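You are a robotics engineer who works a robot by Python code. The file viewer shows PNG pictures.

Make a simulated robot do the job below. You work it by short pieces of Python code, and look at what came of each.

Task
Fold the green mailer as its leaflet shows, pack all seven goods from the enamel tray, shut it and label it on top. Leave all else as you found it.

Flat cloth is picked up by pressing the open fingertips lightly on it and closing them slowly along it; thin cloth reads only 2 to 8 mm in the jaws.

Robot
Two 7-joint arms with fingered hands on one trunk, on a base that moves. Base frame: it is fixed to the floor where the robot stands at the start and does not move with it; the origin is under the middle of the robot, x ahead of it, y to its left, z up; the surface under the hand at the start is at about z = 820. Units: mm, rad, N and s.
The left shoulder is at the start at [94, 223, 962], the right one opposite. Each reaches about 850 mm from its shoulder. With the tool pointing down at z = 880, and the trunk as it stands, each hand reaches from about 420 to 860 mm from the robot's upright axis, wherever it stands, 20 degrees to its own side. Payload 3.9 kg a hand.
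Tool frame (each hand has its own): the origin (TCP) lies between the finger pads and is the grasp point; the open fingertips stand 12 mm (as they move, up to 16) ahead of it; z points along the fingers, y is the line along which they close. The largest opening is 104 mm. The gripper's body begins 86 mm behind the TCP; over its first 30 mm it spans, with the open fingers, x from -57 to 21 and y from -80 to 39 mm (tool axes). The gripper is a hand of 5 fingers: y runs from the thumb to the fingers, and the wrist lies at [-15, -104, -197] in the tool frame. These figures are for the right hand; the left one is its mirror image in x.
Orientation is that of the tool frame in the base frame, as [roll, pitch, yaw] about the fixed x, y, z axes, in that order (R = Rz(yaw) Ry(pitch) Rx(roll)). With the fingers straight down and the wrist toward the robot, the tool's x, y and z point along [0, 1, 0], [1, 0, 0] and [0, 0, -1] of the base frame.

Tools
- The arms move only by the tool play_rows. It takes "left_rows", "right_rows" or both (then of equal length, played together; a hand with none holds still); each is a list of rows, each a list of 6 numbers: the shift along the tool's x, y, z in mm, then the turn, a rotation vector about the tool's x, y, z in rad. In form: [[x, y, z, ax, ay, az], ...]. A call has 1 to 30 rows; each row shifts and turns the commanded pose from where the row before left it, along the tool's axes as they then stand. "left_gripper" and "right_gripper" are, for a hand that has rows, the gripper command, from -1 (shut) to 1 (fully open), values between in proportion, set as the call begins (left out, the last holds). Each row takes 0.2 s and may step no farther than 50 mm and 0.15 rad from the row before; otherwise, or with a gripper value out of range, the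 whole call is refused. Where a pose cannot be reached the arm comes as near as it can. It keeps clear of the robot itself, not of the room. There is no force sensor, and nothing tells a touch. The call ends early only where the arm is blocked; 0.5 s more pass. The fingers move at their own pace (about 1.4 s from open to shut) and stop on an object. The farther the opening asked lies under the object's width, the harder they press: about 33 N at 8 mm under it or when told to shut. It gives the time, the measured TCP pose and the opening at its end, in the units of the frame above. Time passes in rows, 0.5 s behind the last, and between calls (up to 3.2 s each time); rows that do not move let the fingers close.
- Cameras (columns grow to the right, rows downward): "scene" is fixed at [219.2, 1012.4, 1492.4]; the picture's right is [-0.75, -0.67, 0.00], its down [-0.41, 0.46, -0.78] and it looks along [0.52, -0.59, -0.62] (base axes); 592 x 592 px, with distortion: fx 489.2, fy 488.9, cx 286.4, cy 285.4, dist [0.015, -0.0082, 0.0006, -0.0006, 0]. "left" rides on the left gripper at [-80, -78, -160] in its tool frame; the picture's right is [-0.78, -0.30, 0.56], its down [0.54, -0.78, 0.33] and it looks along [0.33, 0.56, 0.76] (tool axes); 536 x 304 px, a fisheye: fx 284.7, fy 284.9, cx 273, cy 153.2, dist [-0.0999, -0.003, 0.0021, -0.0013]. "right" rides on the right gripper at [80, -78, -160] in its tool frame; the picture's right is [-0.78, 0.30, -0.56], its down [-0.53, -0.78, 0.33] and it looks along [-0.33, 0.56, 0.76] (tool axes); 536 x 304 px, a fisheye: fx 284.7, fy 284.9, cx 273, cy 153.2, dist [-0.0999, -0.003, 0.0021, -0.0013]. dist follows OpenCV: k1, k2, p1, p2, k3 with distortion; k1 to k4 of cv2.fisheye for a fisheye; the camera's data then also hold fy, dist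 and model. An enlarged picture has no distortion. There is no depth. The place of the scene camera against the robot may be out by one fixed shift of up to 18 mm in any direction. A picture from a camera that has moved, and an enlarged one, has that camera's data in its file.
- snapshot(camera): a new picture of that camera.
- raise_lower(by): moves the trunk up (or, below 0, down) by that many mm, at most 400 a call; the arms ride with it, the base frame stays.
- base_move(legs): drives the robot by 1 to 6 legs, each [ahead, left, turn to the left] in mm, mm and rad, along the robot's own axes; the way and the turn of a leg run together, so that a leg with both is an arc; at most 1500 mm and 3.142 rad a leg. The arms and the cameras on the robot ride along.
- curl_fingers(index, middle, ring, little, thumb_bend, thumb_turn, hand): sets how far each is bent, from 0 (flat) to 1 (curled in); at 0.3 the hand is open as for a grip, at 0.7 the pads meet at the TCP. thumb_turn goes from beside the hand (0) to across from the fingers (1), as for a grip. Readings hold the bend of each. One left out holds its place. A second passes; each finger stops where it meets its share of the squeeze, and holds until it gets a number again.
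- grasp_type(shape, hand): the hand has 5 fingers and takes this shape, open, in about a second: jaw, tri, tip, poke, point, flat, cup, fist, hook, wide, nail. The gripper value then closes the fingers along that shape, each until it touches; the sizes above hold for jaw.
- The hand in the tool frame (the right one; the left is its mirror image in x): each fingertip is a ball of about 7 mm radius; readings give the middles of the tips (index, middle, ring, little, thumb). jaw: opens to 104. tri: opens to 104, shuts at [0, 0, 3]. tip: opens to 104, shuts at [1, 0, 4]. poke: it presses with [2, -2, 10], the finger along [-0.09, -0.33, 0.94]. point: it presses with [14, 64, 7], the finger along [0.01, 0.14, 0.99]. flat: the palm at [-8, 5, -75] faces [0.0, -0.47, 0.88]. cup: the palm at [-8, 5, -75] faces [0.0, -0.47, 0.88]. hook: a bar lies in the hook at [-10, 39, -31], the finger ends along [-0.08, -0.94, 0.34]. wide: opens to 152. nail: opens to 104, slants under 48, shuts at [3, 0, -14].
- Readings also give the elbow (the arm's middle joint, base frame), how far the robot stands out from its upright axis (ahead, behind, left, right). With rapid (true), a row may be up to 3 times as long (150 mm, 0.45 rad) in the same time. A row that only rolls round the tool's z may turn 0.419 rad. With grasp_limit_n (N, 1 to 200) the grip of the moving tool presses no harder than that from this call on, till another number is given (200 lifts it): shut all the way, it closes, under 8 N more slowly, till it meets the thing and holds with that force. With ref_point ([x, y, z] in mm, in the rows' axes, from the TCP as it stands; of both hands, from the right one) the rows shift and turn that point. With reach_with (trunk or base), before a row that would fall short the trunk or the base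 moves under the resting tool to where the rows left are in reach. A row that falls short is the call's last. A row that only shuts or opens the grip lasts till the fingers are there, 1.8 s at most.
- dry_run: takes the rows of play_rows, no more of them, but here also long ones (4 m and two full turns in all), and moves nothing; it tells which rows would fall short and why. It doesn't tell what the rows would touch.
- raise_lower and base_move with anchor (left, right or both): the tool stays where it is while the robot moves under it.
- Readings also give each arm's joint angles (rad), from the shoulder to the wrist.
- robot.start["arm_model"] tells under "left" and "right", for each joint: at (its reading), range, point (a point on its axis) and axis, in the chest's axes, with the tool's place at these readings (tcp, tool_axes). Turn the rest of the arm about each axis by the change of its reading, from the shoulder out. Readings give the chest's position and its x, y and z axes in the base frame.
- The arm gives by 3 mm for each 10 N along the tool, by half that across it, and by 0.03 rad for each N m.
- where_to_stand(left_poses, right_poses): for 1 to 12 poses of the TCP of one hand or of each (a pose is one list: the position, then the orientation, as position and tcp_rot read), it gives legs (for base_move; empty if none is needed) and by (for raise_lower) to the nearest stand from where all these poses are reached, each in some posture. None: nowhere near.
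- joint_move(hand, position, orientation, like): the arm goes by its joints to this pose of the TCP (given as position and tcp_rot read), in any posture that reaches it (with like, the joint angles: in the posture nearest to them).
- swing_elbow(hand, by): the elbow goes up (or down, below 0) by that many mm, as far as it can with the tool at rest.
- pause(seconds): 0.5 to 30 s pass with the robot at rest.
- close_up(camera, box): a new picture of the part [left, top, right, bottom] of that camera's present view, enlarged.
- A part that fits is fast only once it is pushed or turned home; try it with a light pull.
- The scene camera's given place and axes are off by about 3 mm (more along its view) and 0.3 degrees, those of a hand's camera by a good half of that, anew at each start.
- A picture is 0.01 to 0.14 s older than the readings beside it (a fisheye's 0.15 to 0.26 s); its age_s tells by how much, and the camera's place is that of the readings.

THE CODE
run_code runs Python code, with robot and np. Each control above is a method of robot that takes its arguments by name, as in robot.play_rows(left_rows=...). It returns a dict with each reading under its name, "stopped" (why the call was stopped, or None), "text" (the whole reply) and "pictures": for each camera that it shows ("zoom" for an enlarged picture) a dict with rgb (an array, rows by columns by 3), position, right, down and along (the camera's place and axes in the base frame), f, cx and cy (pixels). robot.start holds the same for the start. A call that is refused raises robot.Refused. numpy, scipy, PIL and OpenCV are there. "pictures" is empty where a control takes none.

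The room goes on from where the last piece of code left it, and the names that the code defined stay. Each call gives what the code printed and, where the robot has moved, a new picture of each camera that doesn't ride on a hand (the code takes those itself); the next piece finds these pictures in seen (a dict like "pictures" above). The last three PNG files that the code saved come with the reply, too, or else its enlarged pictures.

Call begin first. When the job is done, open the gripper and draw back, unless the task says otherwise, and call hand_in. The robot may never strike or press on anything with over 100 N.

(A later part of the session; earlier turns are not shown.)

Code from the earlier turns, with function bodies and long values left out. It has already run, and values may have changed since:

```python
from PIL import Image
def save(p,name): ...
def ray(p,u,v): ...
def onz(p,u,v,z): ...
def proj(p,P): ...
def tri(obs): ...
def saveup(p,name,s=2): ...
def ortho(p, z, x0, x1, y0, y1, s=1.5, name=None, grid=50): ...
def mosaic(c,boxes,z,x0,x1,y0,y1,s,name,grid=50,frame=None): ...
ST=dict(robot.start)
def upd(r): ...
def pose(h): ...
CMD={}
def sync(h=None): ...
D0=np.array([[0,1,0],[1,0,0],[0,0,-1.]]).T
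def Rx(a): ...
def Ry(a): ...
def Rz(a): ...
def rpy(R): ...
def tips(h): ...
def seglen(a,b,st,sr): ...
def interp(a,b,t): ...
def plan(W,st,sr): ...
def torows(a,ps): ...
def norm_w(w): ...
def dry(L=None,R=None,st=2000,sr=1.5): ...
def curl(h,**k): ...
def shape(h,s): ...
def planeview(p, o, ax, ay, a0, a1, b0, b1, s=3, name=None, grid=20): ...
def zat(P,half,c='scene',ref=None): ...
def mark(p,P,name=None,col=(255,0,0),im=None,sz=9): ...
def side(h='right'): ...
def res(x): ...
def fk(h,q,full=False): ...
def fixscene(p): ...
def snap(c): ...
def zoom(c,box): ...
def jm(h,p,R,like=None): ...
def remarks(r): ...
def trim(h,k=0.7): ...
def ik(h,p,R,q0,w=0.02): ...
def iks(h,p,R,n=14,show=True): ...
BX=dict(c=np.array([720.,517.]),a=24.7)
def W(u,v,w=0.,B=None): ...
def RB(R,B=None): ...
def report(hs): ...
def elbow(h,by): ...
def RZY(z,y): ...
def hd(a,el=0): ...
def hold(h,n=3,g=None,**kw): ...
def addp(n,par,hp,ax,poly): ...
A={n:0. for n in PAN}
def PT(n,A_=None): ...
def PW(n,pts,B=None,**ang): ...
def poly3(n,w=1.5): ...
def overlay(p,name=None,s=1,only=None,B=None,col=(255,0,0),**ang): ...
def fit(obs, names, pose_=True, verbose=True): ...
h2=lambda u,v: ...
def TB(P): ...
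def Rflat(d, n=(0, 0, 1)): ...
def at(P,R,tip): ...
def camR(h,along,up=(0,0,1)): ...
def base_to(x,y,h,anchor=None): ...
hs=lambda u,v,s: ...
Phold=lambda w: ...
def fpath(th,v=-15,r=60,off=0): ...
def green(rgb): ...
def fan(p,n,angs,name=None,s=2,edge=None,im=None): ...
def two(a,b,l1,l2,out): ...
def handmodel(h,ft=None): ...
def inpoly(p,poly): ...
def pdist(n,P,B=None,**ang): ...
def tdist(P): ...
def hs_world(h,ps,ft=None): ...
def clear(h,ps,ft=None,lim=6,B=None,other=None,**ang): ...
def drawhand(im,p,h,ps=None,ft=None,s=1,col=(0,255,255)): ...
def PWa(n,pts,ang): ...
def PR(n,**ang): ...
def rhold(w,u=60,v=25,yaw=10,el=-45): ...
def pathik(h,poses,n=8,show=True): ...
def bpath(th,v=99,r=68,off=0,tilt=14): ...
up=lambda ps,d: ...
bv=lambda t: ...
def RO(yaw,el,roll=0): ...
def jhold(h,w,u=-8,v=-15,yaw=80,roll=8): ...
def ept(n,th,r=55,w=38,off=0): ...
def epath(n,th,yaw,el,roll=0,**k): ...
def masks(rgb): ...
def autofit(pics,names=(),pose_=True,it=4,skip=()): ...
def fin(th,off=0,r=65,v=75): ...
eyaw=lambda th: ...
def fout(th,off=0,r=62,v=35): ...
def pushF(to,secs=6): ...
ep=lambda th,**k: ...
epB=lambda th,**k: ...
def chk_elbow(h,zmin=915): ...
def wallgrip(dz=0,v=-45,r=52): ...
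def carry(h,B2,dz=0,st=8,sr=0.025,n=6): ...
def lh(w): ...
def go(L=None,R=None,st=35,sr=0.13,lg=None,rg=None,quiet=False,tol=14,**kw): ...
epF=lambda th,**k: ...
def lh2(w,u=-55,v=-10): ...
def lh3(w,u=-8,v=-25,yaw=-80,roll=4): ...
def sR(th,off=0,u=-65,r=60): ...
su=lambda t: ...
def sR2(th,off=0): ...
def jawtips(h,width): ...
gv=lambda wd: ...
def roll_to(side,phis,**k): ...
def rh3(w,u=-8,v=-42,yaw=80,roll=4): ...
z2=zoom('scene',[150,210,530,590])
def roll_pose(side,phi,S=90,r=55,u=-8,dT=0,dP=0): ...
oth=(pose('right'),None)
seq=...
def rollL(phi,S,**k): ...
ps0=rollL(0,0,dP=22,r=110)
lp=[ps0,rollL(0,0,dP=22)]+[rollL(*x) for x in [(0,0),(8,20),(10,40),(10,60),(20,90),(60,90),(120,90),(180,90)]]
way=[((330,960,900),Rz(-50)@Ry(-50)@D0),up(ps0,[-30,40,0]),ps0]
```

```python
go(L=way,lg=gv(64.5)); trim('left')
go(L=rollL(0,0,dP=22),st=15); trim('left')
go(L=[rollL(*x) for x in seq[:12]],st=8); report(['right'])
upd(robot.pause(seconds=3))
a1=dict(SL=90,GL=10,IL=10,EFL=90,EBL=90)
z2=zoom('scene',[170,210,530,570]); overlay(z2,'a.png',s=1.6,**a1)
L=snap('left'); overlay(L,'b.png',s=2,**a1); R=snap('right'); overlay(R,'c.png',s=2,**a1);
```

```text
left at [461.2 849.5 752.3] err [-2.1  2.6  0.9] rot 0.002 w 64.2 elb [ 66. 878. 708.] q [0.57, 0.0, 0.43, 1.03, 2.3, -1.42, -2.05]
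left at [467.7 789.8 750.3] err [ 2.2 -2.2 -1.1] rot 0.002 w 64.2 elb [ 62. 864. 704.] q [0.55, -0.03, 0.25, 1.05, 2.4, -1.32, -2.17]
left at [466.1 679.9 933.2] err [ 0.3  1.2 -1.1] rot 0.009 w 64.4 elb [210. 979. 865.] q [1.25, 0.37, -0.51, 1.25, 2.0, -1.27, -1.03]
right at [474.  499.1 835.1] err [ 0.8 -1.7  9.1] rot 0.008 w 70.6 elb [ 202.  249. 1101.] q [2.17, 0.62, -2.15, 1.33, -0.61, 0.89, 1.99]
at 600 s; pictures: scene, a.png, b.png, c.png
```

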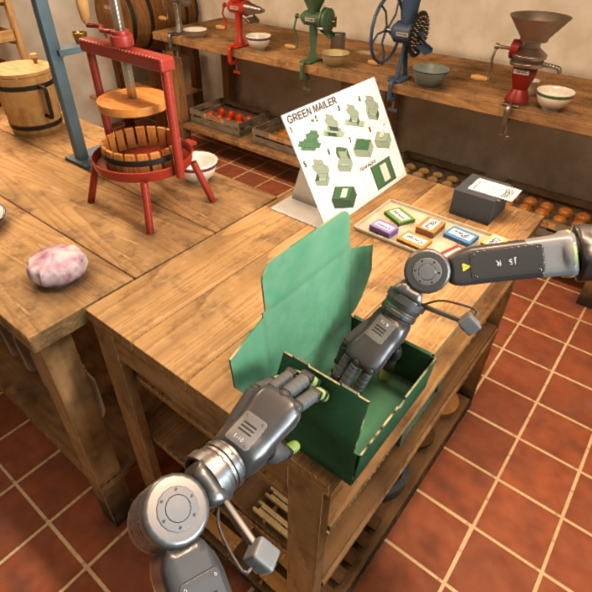

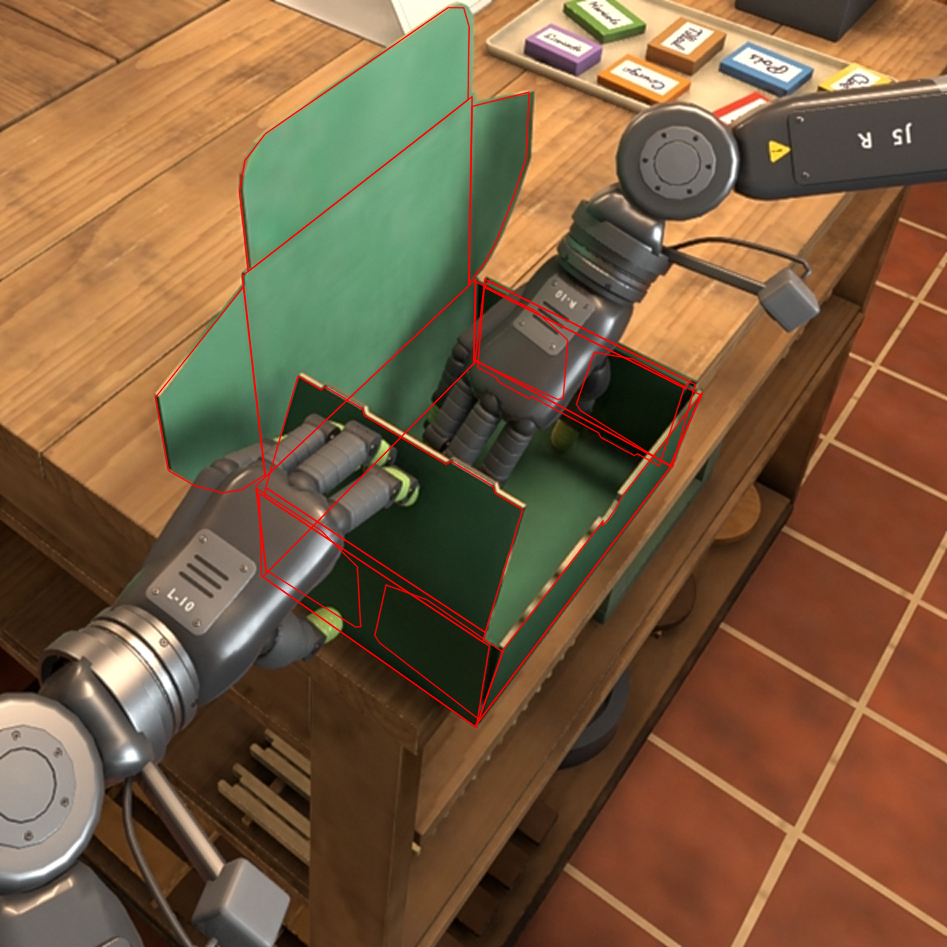

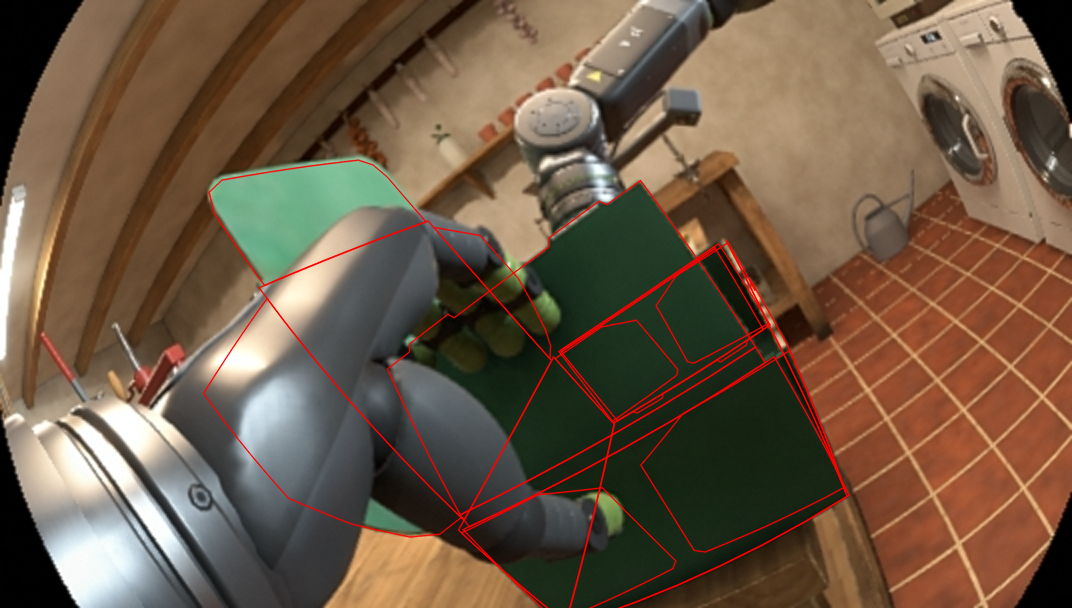

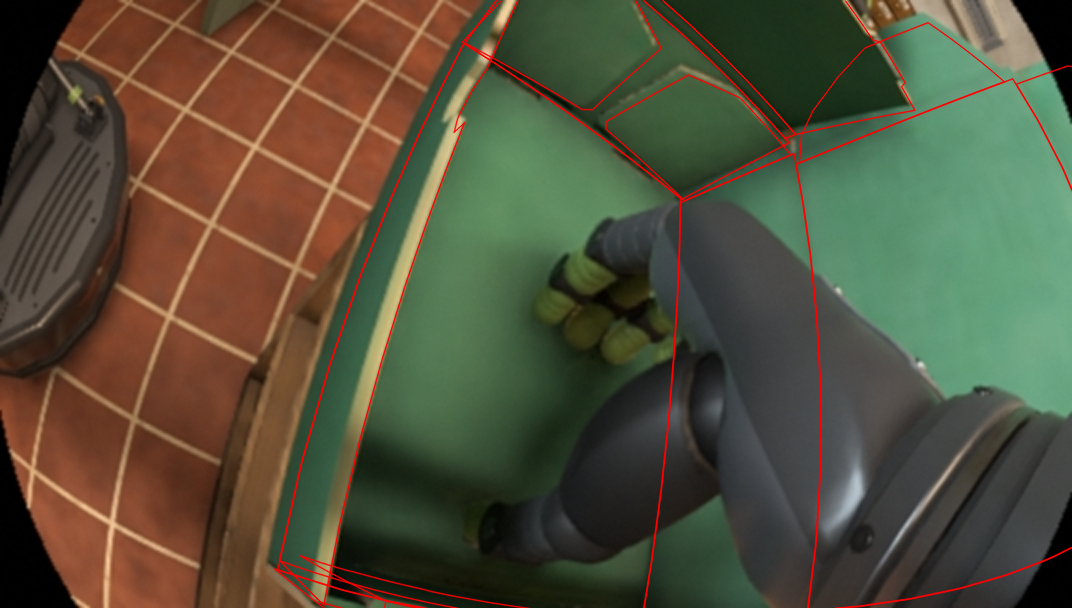

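```python
go(L=[rollL(*x) for x in seq[12:]],st=7)
ang=roll_to('L',[105,120,135,150],r=53)
A.update(SL=90.,GL=80.,IL=70.,EFL=90.,EBL=90.)
z2=zoom('scene',[170,200,530,560]); autofit([z2],['K','Lid']); overlay(z2,'a.png',s=1.6)
R=snap('right'); overlay(R,'c.png',s=2);
```

```text
left at [468.  637.5 899.5] err [0.5 0.1 0. ] rot 0.003 w 65.2 elb [236. 960. 907.] q [1.42, 0.32, -0.75, 1.23, 1.77, -1.3, -0.84]
105 want 57 got 39.4 [ 0.1  4.  -2. ] [ 24.4  27.   28.2  30.3 -23.6]
120 want 51 got 47.0 [ 1.6 -0.9  0.1] [ 30.4  30.7  32.1  33.4 -29.3]
135 want 44 got 45.6 [ 0.1 -1.   0.4] [ 28.9  30.2  29.5  31.8 -31.1]
150 want 35 got 34.4 [ 1.  -2.9 -0.2] [ 24.6  25.9  23.7  23.  -20.6]
fit c [479.6 538.5] a 2.0 {'K': 85.2, 'Lid': 0.6} med res 0.8 244
at 607 s; pictures: scene, a.png, c.png
```

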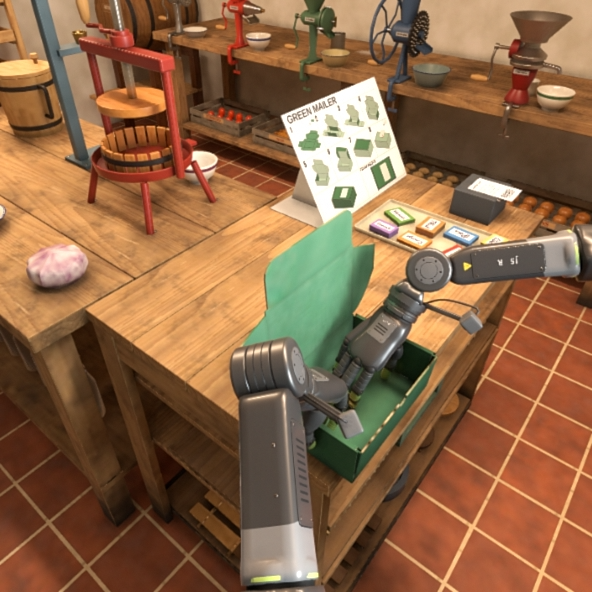

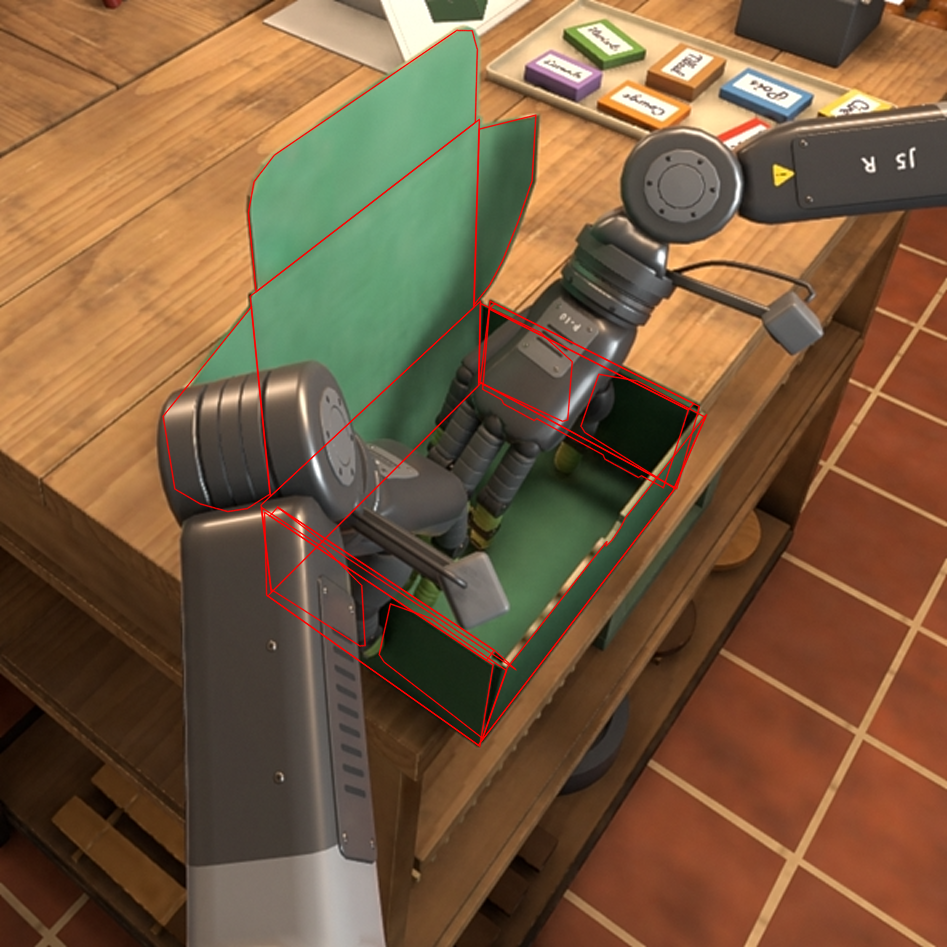

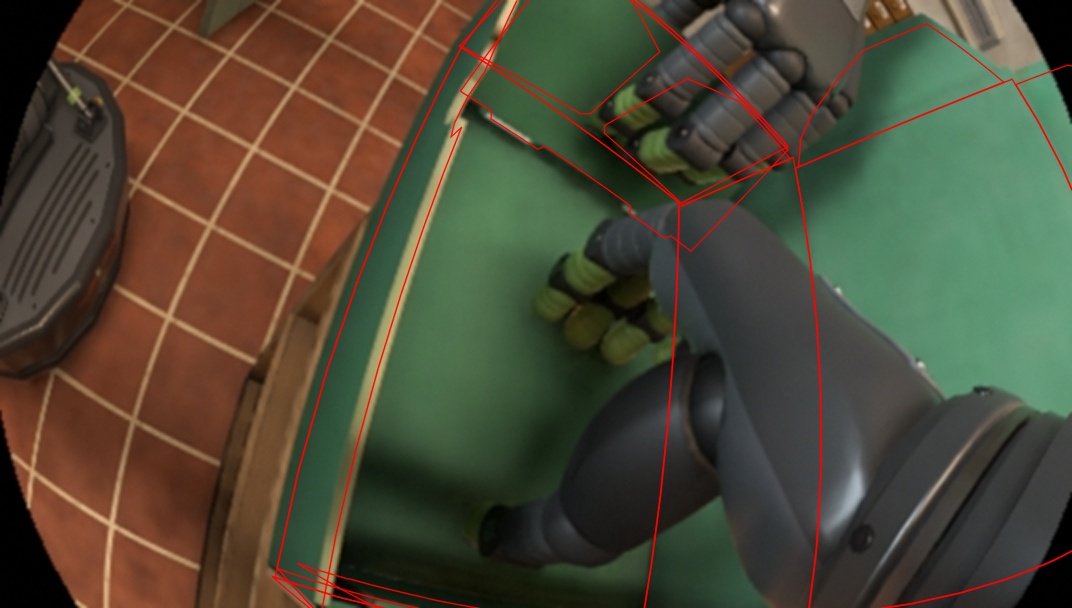

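```python
ang=roll_to('L',[156,165,173,180],r=50)
hold('left',6,-1); report(['left','right']); print(ST['left_fingertips'])
A.update(SL=90.,GL=90.,IL=90.)
R=snap('right'); saveup(R,'a.png')
z=zat(W(-40,110,3),28,'right',R); save(z,'b.png')
```

```text
156 want 29 got 32.2 [ 0.5  0.2 -0.6] [ 21.9  23.9  20.3  21.2 -20.6]
165 want 23 got 25.9 [1.8 0.5 2. ] [ 17.9  19.1  17.8  18.3 -15.7]
173 want 16 got 23.3 [ 1.7 -2.5  5. ] [ 17.9  19.1  17.   16.7 -15.7]
180 want 10 got 22.4 [ 0.1 -4.6  6.3] [ 17.9  19.1  17.   16.7 -14.8]
left at [468.2 654.7 857.5] err [0.5 2.1 3.5] rot 0.008 w 19.1 elb [259. 923. 968.] q [1.64, 0.22, -1.05, 1.1, 1.55, -1.51, -0.72]
right at [472.8 499.  835.3] err [-0.4 -1.8  9.3] rot 0.007 w 70.9 elb [ 202.  244. 1101.] q [2.17, 0.61, -2.15, 1.33, -0.61, 0.9, 1.99]
[[-5.2, 11.2, 1.1], [11.0, 12.6, 1.0], [28.1, 13.1, -2.2], [43.0, 16.7, -12.0], [-0.6, -7.3, 0.0]]
at 612 s; pictures: scene, a.png, b.png
```

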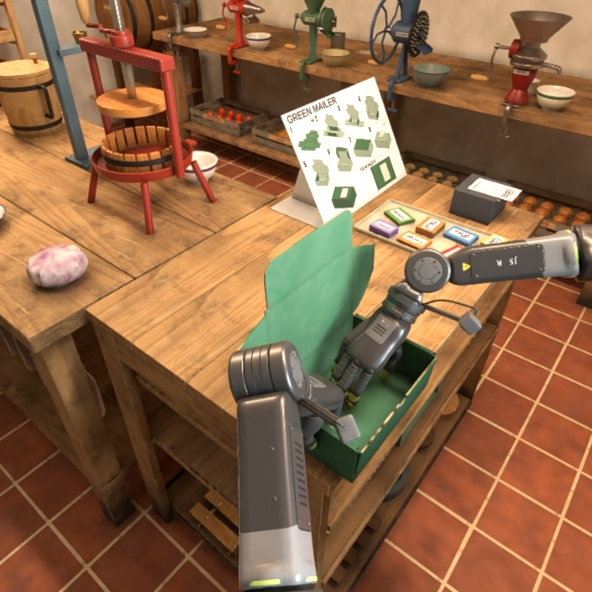

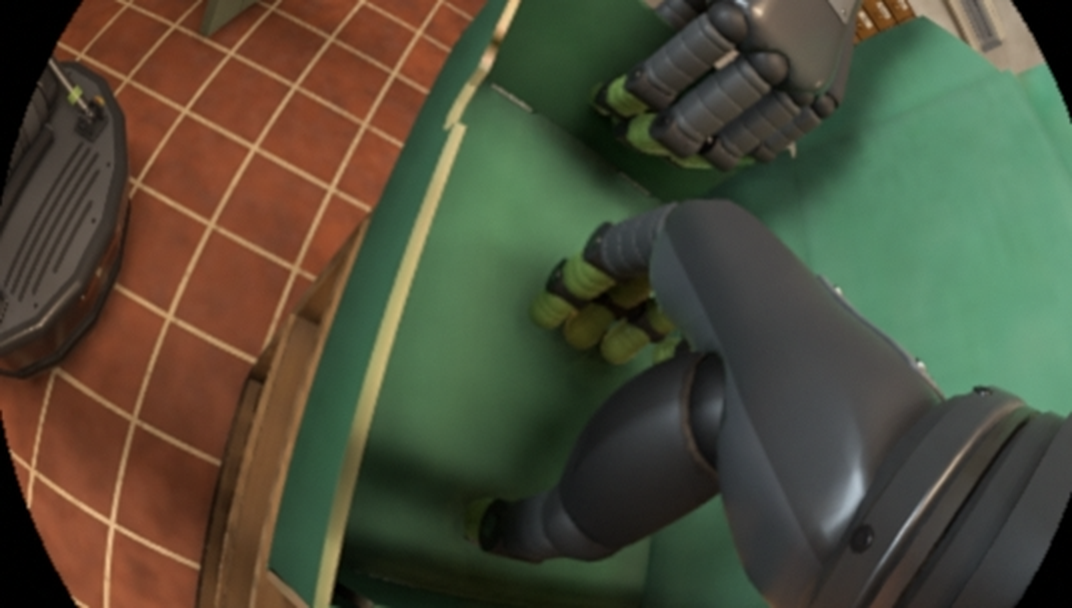

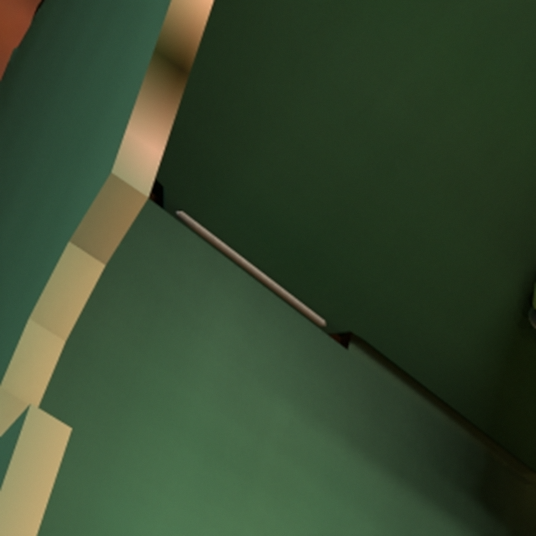

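```python
upd(robot.pause(seconds=3)); print(ST['left_gripper_width'],ST['left_fingertips'])
R=snap('right'); za=zat(W(-40,110,3),28,'right',R)
hold('left',5,gv(50))
go(L=up(CMD['left'],[0,0,100]),st=15)
go(L=up(CMD['left'],[-80,160,40]))
upd(robot.pause(seconds=2))
R=snap('right'); zb=zat(W(-40,110,3),28,'right',R); saveup(R,'b.png')
Image.fromarray(np.hstack([za['rgb'],zb['rgb']])).save('a.png')
z2=zoom('scene',[240,300,450,510]); overlay(z2,'c.png',s=1.6);
```

```text
14.6 [[-6.3, 10.1, 1.8], [10.3, 10.7, 0.9], [27.9, 11.3, -1.3], [42.5, 13.0, -12.1], [-0.6, -7.3, 0.0]]
left at [467.  653.8 952.4] err [-0.7  1.2 -1.6] rot 0.008 w 49.7 elb [ 263.  904. 1024.] q [1.81, 0.16, -0.98, 0.98, 1.6, -1.66, -0.69]
left at [386.2 815.5 991.4] err [-1.5  2.9 -2.6] rot 0.006 w 49.7 elb [ 212. 1054. 1022.] q [1.78, 0.64, -0.92, 1.46, 1.85, -1.78, -0.61]
at 625 s; pictures: scene, b.png, a.png, c.png
```

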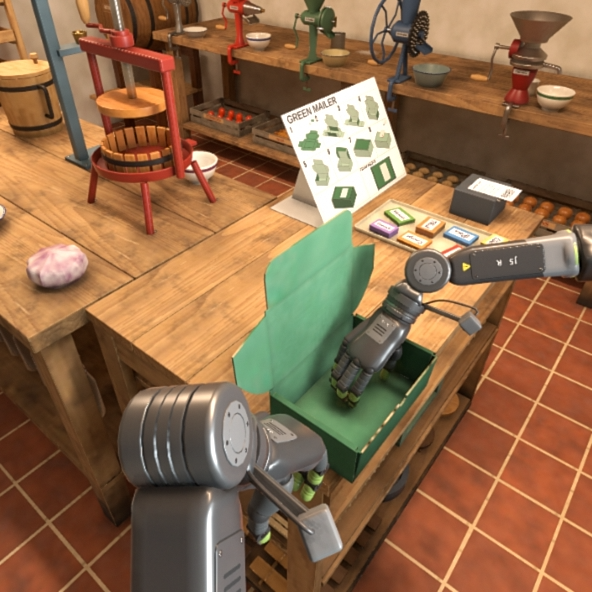

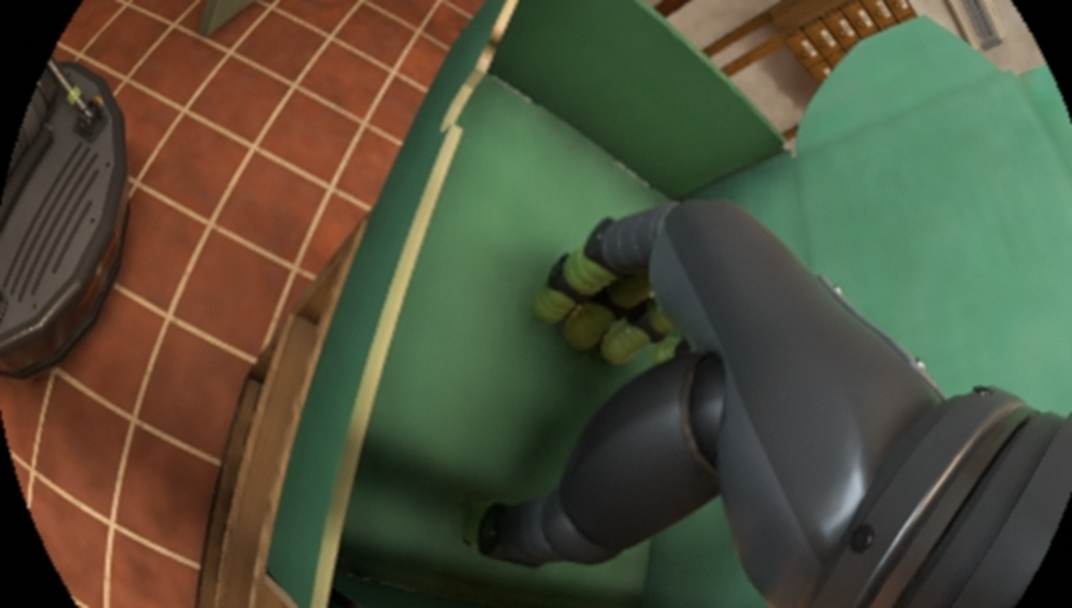

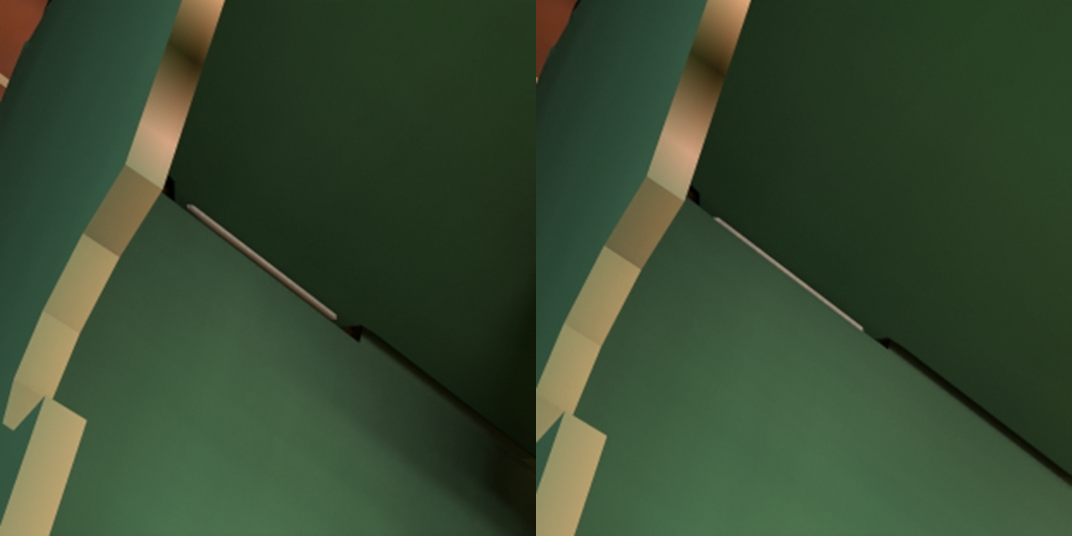

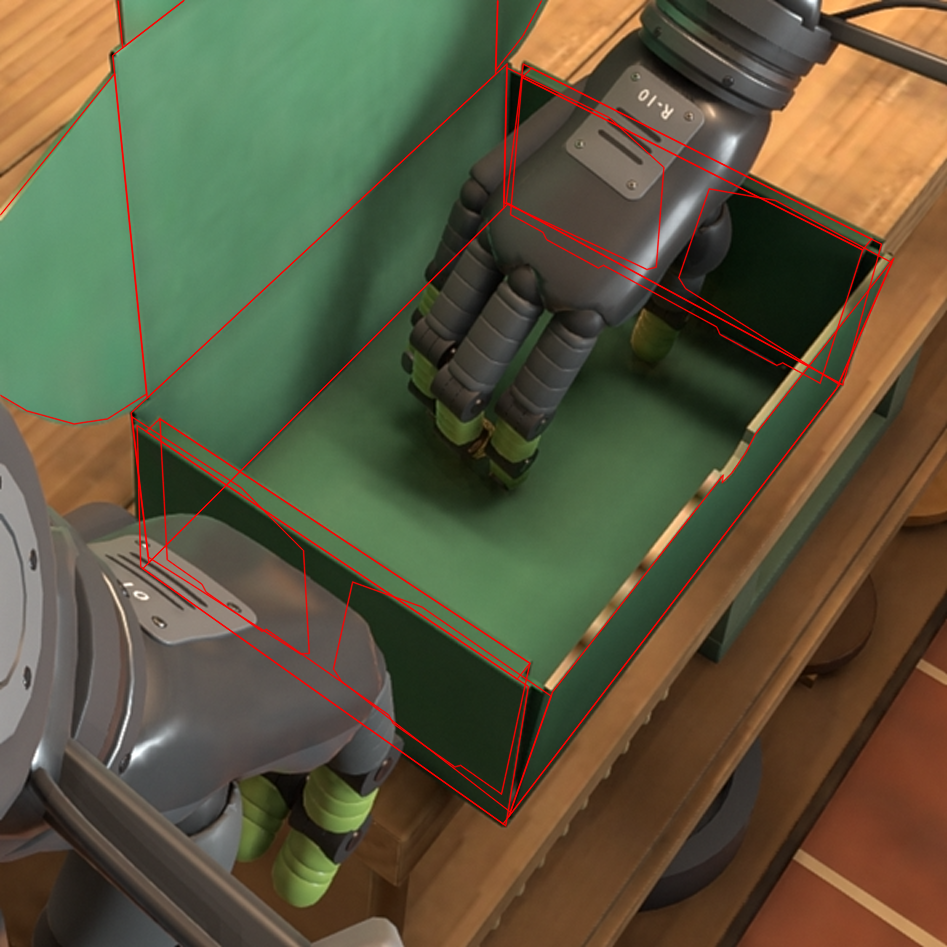

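```python
go(R=rh3(24),st=8); go(R=rh3(125),st=25)
base_to(-60,450,0.0,anchor='right'); sync('right')
z2=zoom('scene',[170,200,530,560]); autofit([z2],['K','Lid'])
def sidegrip(side,w,u=-8):
    s=1 if side=='L' else -1
    return (W(u,s*114.5,w),RB(Rz(-s*90)@D0))
go(R=sidegrip('R',125),rg=gv(45)); go(R=sidegrip('R',100)); trim('right')
go(R=sidegrip('R',48),st=15)
hold('right',7,-1,grasp_limit_n=20); report(['right']); print(ST['right_fingertips'])
z2=zoom('scene',[170,200,530,560]); autofit([z2],['K','Lid'])
carry('right',dict(c=(560,400),a=0.),dz=1,st=10,n=8)
z2=zoom('scene',[200,150,500,450]); autofit([z2],['K','Lid']); overlay(z2,'a.png',s=1.6);
```

```text
right at [472.4 492.5 842. ] err [-0.7 -3.7 -2. ] rot 0.006 w 70.7 elb [ 196.  239. 1105.] q [2.18, 0.64, -2.14, 1.34, -0.61, 0.91, 1.99]
right at [474.2 493.4 942.8] err [ 1.1 -2.8 -2.2] rot 0.005 w 69.0 elb [ 186.  248. 1143.] q [2.33, 0.61, -2.09, 1.25, -0.57, 1.1, 2.08]
[] None [-56.4, 452.9, -0.008]
fit c [480.6 537.9] a 2.4 {'K': 84.6, 'Lid': 1.9} med res 0.8 198
right at [476.9 422.4 942.4] err [-0.5 -0.8 -2.6] rot 0.007 w 43.2 elb [ 278.  100. 1158.] q [2.34, 0.44, -2.01, 1.43, -0.56, 1.03, 2.21]
right at [476.1 422.8 916.8] err [-1.3 -0.4 -3.2] rot 0.007 w 44.8 elb [ 282.  100. 1150.] q [2.31, 0.45, -2.03, 1.46, -0.58, 0.98, 2.21]
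right at [477.1 423.5 868.8] err [-0.3  0.3  0.8] rot 0.004 w 44.8 elb [ 292.  101. 1127.] q [2.23, 0.45, -2.05, 1.49, -0.62, 0.9, 2.17]
right at [477.2 423.5 868.9] err [-0.2  0.3  0.9] rot 0.003 w 2.5 elb [ 292.  101. 1127.] q [2.23, 0.45, -2.05, 1.49, -0.62, 0.9, 2.17]
[[10.4, 7.9, 3.3], [-11.0, 6.1, 2.8], [-27.9, 3.3, 0.6], [-42.9, 4.6, -12.3], [2.7, -12.4, 3.0]]
fit c [489.9 533.9] a -2.9 {'K': 86.6, 'Lid': -1.0} med res 0.8 192
right at [553.6 289.5 871.1] err [0.4 0.7 2.1] rot 0.003 w 2.8 elb [ 296.   73. 1092.] q [2.1, 0.54, -2.0, 1.05, -0.59, 1.29, 1.8]
fit c [569.2 401. ] a -3.2 {'K': 85.3, 'Lid': 0.5} med res 0.7 180
at 642 s; pictures: scene, a.png
```

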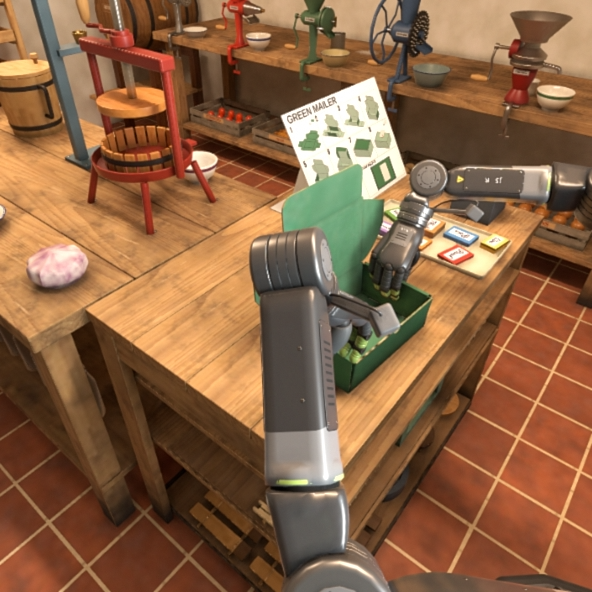

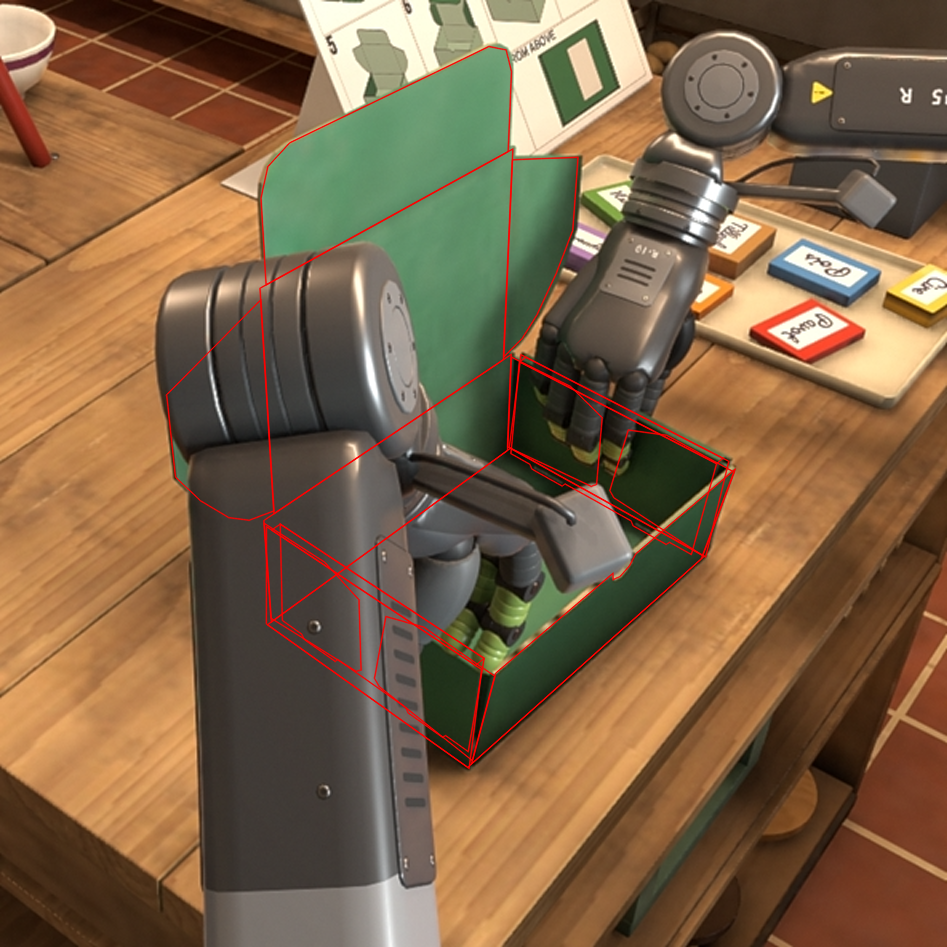

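```python
hold('right',5,gv(45),grasp_limit_n=200)
go(R=up(CMD['right'],[0,0,110]),st=20)
go(L=((290,880,960),Rz(-40)@D0),R=((430,230,1020),Rz(50)@D0))
base_to(50,170,0.0)
print(pose('left')[0],pose('right')[0])
z2=zoom('scene',[200,150,500,450]); autofit([z2],['K','Lid'])
jm('right',(480,20,1030),D0,like=[1.9,0.7,-1.2,1.9,1.2,-1.67,0.97])
hold('right',5,1)
R=snap('right'); saveup(R,'a.png')
zt=zoom('scene',[350,170,515,300]); save(zt,'b.png')
```

```text
right at [554.7 290.1 981.7] err [1.5 1.3 2.7] rot 0.003 w 44.5 elb [ 289.   99. 1136.] q [2.24, 0.46, -1.96, 0.88, -0.54, 1.5, 1.86]
left at [287.5 878.5 961.6] err [-2.5 -1.5  1.6] rot 0.002 w 49.7 elb [ -58.  989. 1043.] q [1.52, 1.87, -0.84, 1.98, 2.15, -1.38, -0.48]
right at [ 429.4  231.1 1021.6] err [-0.6  1.1  1.6] rot 0.005 w 44.5 elb [ 139.  -41. 1152.] q [2.73, 1.01, -2.08, 1.79, -0.95, 1.12, 2.97]
[] None [46.0, 172.9, 0.012]
[389.4 605.  961. ] [ 539.6  -43.  1021.7]
fit c [574.2 400.3] a -4.9 {'K': 87.0, 'Lid': -1.5} med res 0.8 228
[] None
[ 480.2   20.6 1030.7] [2.276, 0.834, -1.279, 2.142, 1.564, -1.772, 1.299]
at 659 s; pictures: scene, a.png, b.png
```

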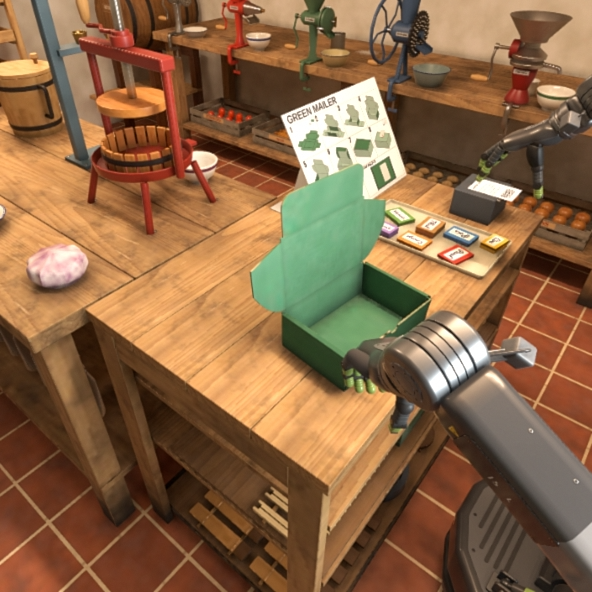

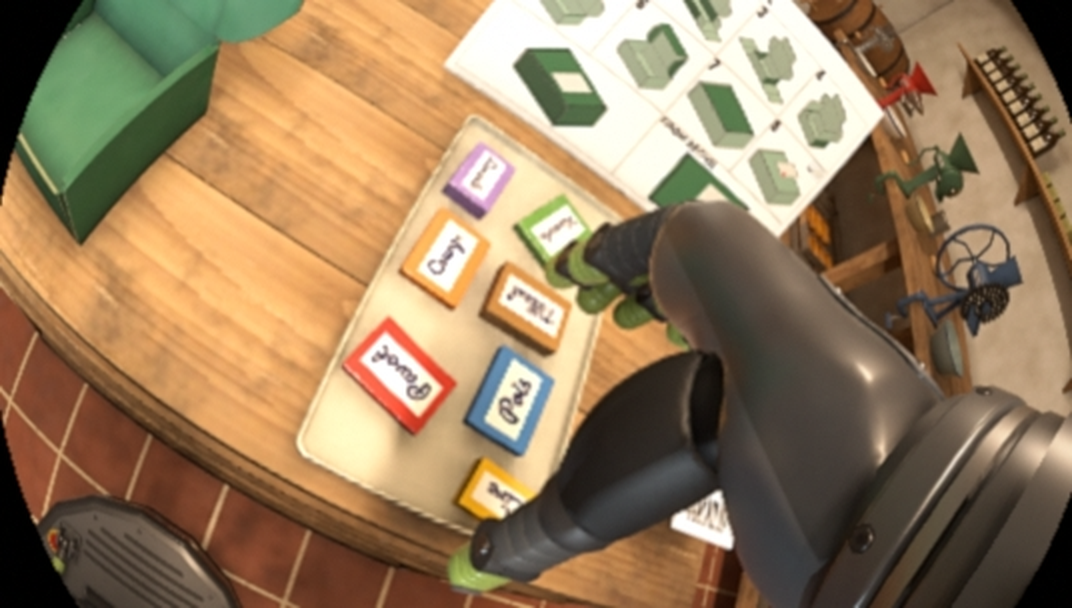

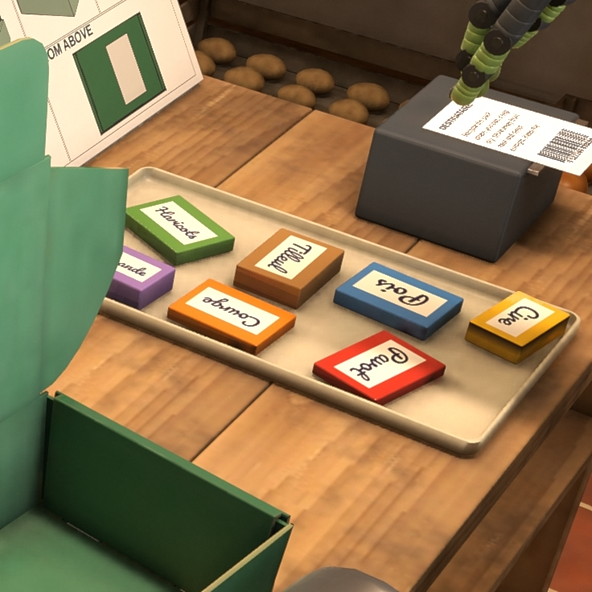

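```python
RA=R
go(R=((540,-70,1040),D0)); RBp=snap('right')
ZA=[zoom('right',b) for b in [[150,30,330,210],[150,120,330,300]]]
saveup(RBp,'a.png')
ims=[mosaic('',[RA,RBp],838,440,850,-130,90,2.2,None,grid=20),mosaic('',[zt],838,440,850,-130,90,2.2,None,grid=20)]
Image.fromarray(np.hstack(ims)).save('b.png')
```

```text
right at [ 540.   -70.4 1041.7] err [ 0.  -0.4  1.7] rot 0.007 w 102.0 elb [ 302. -313. 1087.] q [2.2, 1.0, -1.27, 1.95, 1.48, -1.72, 0.93]
at 660 s; pictures: scene, a.png, b.png
```

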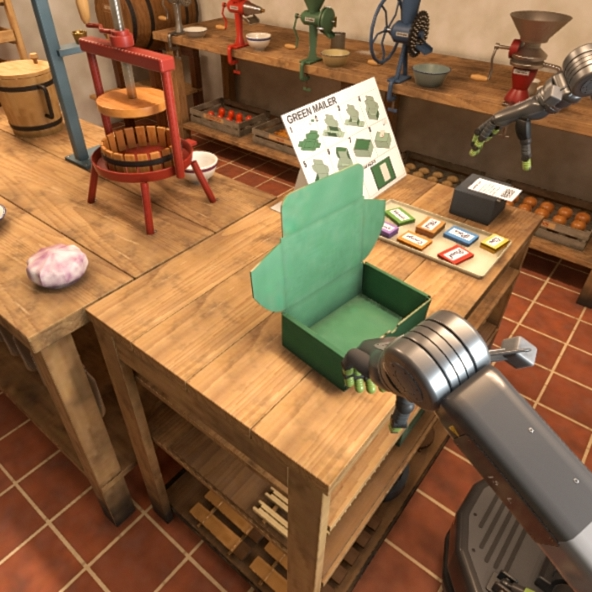

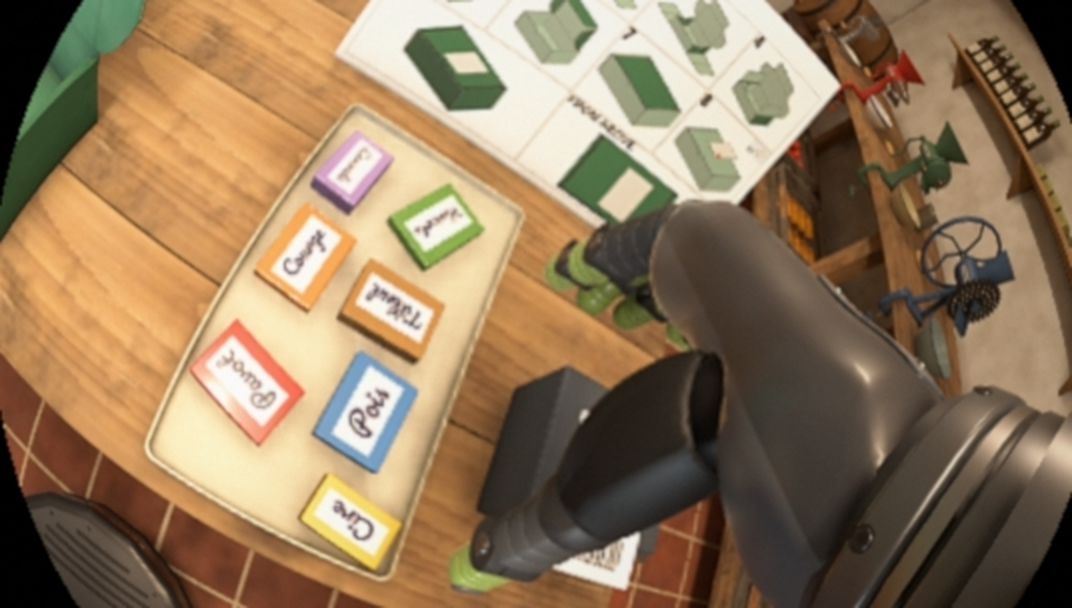

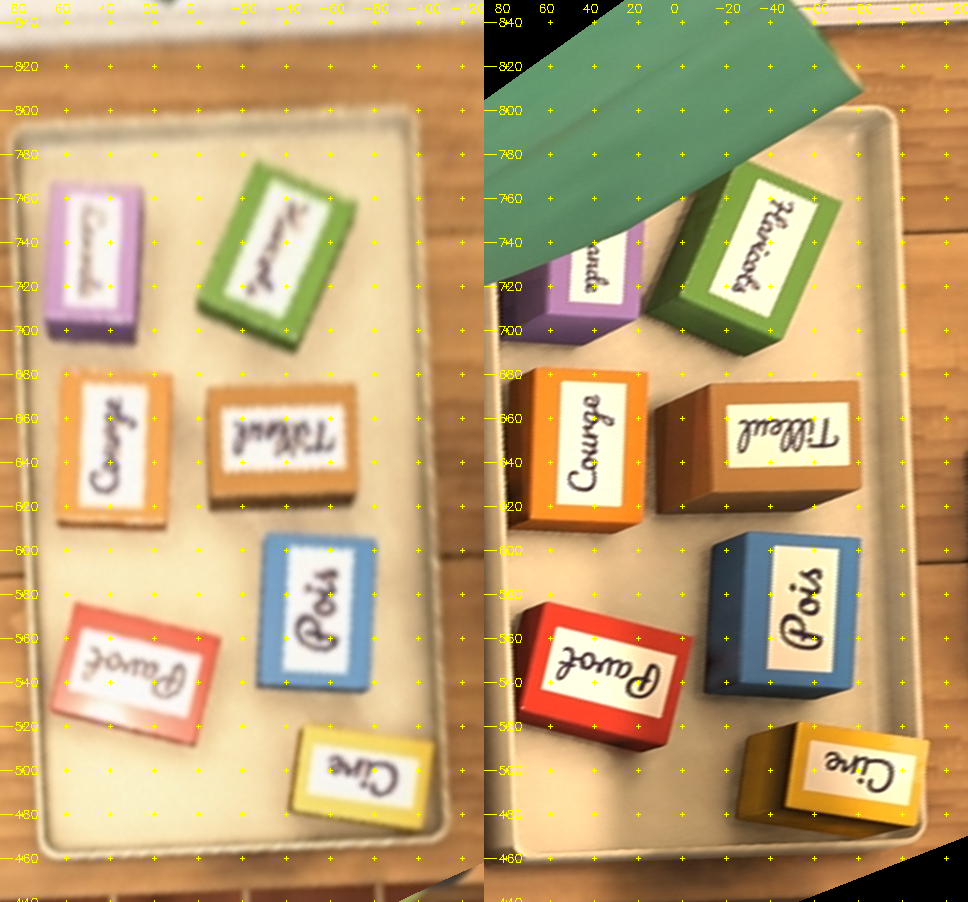

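```python
C={'Haricots':([(256,160),(356,201),(297,338),(196,297)],[(742,160),(840,202),(780,339),(683,298)]),
'Tilleul':([(207,386),(357,384),(358,495),(208,497)],[(711,385),(859,381),(860,489),(712,492)]),
'Pois':([(264,534),(377,538),(371,689),(257,686)],[(749,533),(860,539),(853,687),(743,682)]),
'Cire':([(302,725),(436,740),(427,830),(293,813)],[(797,722),(929,740),(918,828),(785,810)]),
'Pavot':([(77,602),(221,636),(195,747),(51,712)],[(548,603),(693,636),(666,745),(521,711)]),
'Courge':([(62,368),(172,372),(167,527),(57,522)],[(536,368),(648,372),(641,524),(529,521)]),
'Lavande':([(51,184),(143,186),(138,322),(46,319)],[None,None,(639,315),(548,313)])}
wr=lambda c,r:np.array([850-r/2.2,90-c/2.2,838])
G={}
for n,(a,b) in C.items():
    zs=[];es=[]
    for pa,pb in zip(a,b):
        if pb is None: continue
        X,e=tri([(RBp,*proj(RBp,wr(*pa))[0]),(zt,*proj(zt,wr(pb[0]-484,pb[1]))[0])]); zs.append(X[2]);es.append(e[0])
    z=np.mean(zs); P=np.array([onz(RBp,*proj(RBp,wr(*pa))[0],z) for pa in a])
    e1=(P[1]-P[0]+P[2]-P[3])/2; e2=(P[3]-P[0]+P[2]-P[1])/2
    lo,sh=(e1,e2) if np.linalg.norm(e1)>np.linalg.norm(e2) else (e2,e1)
    al=(np.degrees(np.arctan2(lo[1],lo[0]))+90)%180-90
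    G[n]=dict(c=P.mean(0),L=np.linalg.norm(lo),Wd=np.linalg.norm(sh),a=al)
    print(n,P.mean(0),'L %.0f W %.0f long-axis %.1f'%(G[n]['L'],G[n]['Wd'],al),'res',np.round(es,1))
# side heights from the scene zoom
for n,top,bot in [('Tilleul',(297,290),(297,308)),('Pois',(425,328),(424,340)),('Cire',(521,346),(519,363)),('Courge',(255,344),(255,353)),('Haricots',(185,255),(186,267)),('Pavot',(314,367),(313,375))]:
    T=onz(zt,*top,G[n]['c'][2]); o,d=ray(zt,*bot); t=np.linalg.norm(T[:2]-o[:2])/np.linalg.norm(d[:2]); print(n,'bottom z %.1f'%(o[2]+t*d[2]))
```

```text
Haricots [736.4 -35.5 838.5] L 68 W 49 long-axis -23.5 res [0.  0.1 0.2 0.2]
Tilleul [646.8 -37.6 843.8] L 67 W 50 long-axis -89.2 res [0.1 0.3 0.8 0.6]
Pois [571.9 -54.2 838.1] L 69 W 52 long-axis -2.5 res [0.2 0.2 0.5 0.8]
Cire [496.5 -75.  840.9] L 61 W 40 long-axis 83.2 res [0.2 0.5 0.  0.2]
Pavot [544.4  28.3 834.3] L 68 W 52 long-axis 76.5 res [0.2 0.4 1.  0.8]
Courge [648.2  38.2 835.1] L 71 W 50 long-axis -1.9 res [0.1 0.1 0.9 0.5]
Lavande [731.6  46.6 842.6] L 61 W 41 long-axis -2.1 res [1.2 1. ]
Tilleul bottom z 829.8
Pois bottom z 828.9
Cire bottom z 828.0
Courge bottom z 828.1
Haricots bottom z 828.9
Pavot bottom z 828.1
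at 660 s; pictures: none, as the robot has not moved
```

```python
shape('right','tri'); hold('right',5,gv(12),grasp_limit_n=12)
go(R=[((492,-2,900),D0),((492,-2,850),D0)]); trim('right')
go(R=((492,-2,843),D0)); trim('right')
for z in np.arange(840,826,-2.):
    go(R=((492,-2,z),D0),quiet=True); T=tips('right'); print(z,pose('right')[0],T[[0,1,4],2])
    if pose('right')[0][2]-z>2.5: break
go(R=((500,0,900),D0))
```

```text
right at [494.2  -5.7 849.1] err [ 2.2 -3.7 -0.9] rot 0.006 w 11.0 elb [ 321. -314. 1021.] q [1.87, 1.01, -1.48, 2.4, 1.07, -1.54, 1.4]
right at [491.5  -1.4 843.2] err [-0.5  0.6  0.2] rot 0.006 w 11.0 elb [ 319. -313. 1022.] q [1.87, 1.0, -1.51, 2.4, 1.05, -1.52, 1.41]
840.0 [492.3  -1.6 839.4] [835.8 835.6 836.5]
838.0 [492.5  -2.7 838.3] [834.7 834.5 835.4]
836.0 [492.1  -1.3 836.4] [832.8 832.5 833.5]
834.0 [492.1  -1.2 836.2] [832.6 832.4 833.3]
832.0 [492.3  -1.  836. ] [832.4 832.2 833.1]
right at [497.5   1.8 898.9] err [-2.5  1.8 -1.1] rot 0.006 w 12.5 elb [ 324. -306. 1046.] q [1.97, 0.97, -1.4, 2.33, 1.23, -1.6, 1.34]
at 671 s; pictures: scene
```

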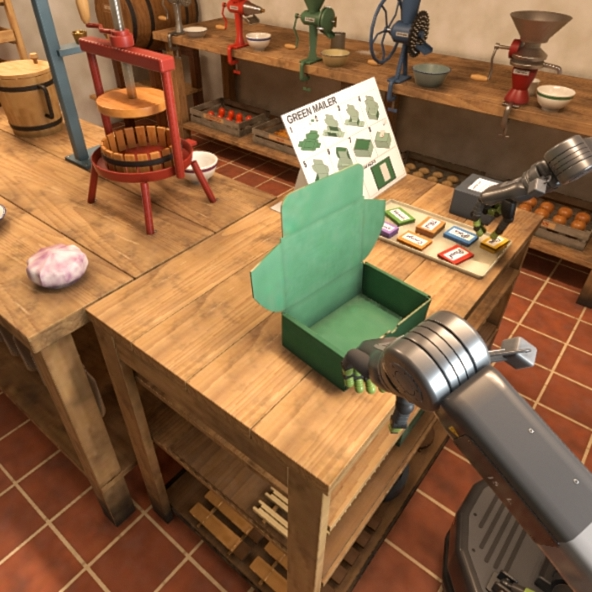

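```python
FL=825.3; STACK={'R':0.,'L':0.}
def gpose(n,yaw,z,sh=0.):
    R=Rz(yaw)@D0; c=G[n]['c']; return (np.array([c[0],c[1],z])+R[:,0]*2.0+R[:,1]*sh,R)
def approach(n,yaw,wd,margin=14,sh=0.):
    go(R=gpose(n,yaw,900,sh),rg=gv(wd+margin),quiet=True); trim('right')
    go(R=gpose(n,yaw,868,sh),quiet=True); trim('right'); print('open',ST['right_gripper_width'])
def grab(n,yaw,wd,z=837.,sh=0.,force=12):
    go(R=gpose(n,yaw,z,sh),st=8); 
    hold('right',5,gv(wd-12),grasp_limit_n=force); hold('right',2); w=ST['right_gripper_width']
    G[n]['dz']=pose('right')[0][2]-FL
    go(R=gpose(n,yaw,z+25,sh),st=8,quiet=True); go(R=gpose(n,yaw,930,sh),st=25,quiet=True)
    print(n,'width',w,ST['right_gripper_width'],ST['right_fingertips'])
def handview(name,half=70):
    R=snap('right'); z=zat(pose('right')[0],half,'right',R); save(z,name); return R
approach('Pavot',-13.5,52); handview('a.png')
grab('Pavot',-13.5,52); handview('b.png');
```

```text
open 65.7
right at [546.1  30.7 837.8] err [1.3 0.4 0.8] rot 0.003 w 65.7 elb [ 379. -258. 1025.] q [1.88, 0.76, -1.54, 2.18, 1.02, -1.66, 1.63]
Pavot width 46.5 38.5 [[9.6, 27.8, 4.1], [-8.3, 27.0, 3.8], [-25.2, -6.8, -56.5], [-36.3, -8.1, -63.1], [0.2, -27.9, 2.7]]
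at 678 s; pictures: scene, a.png, b.png
```

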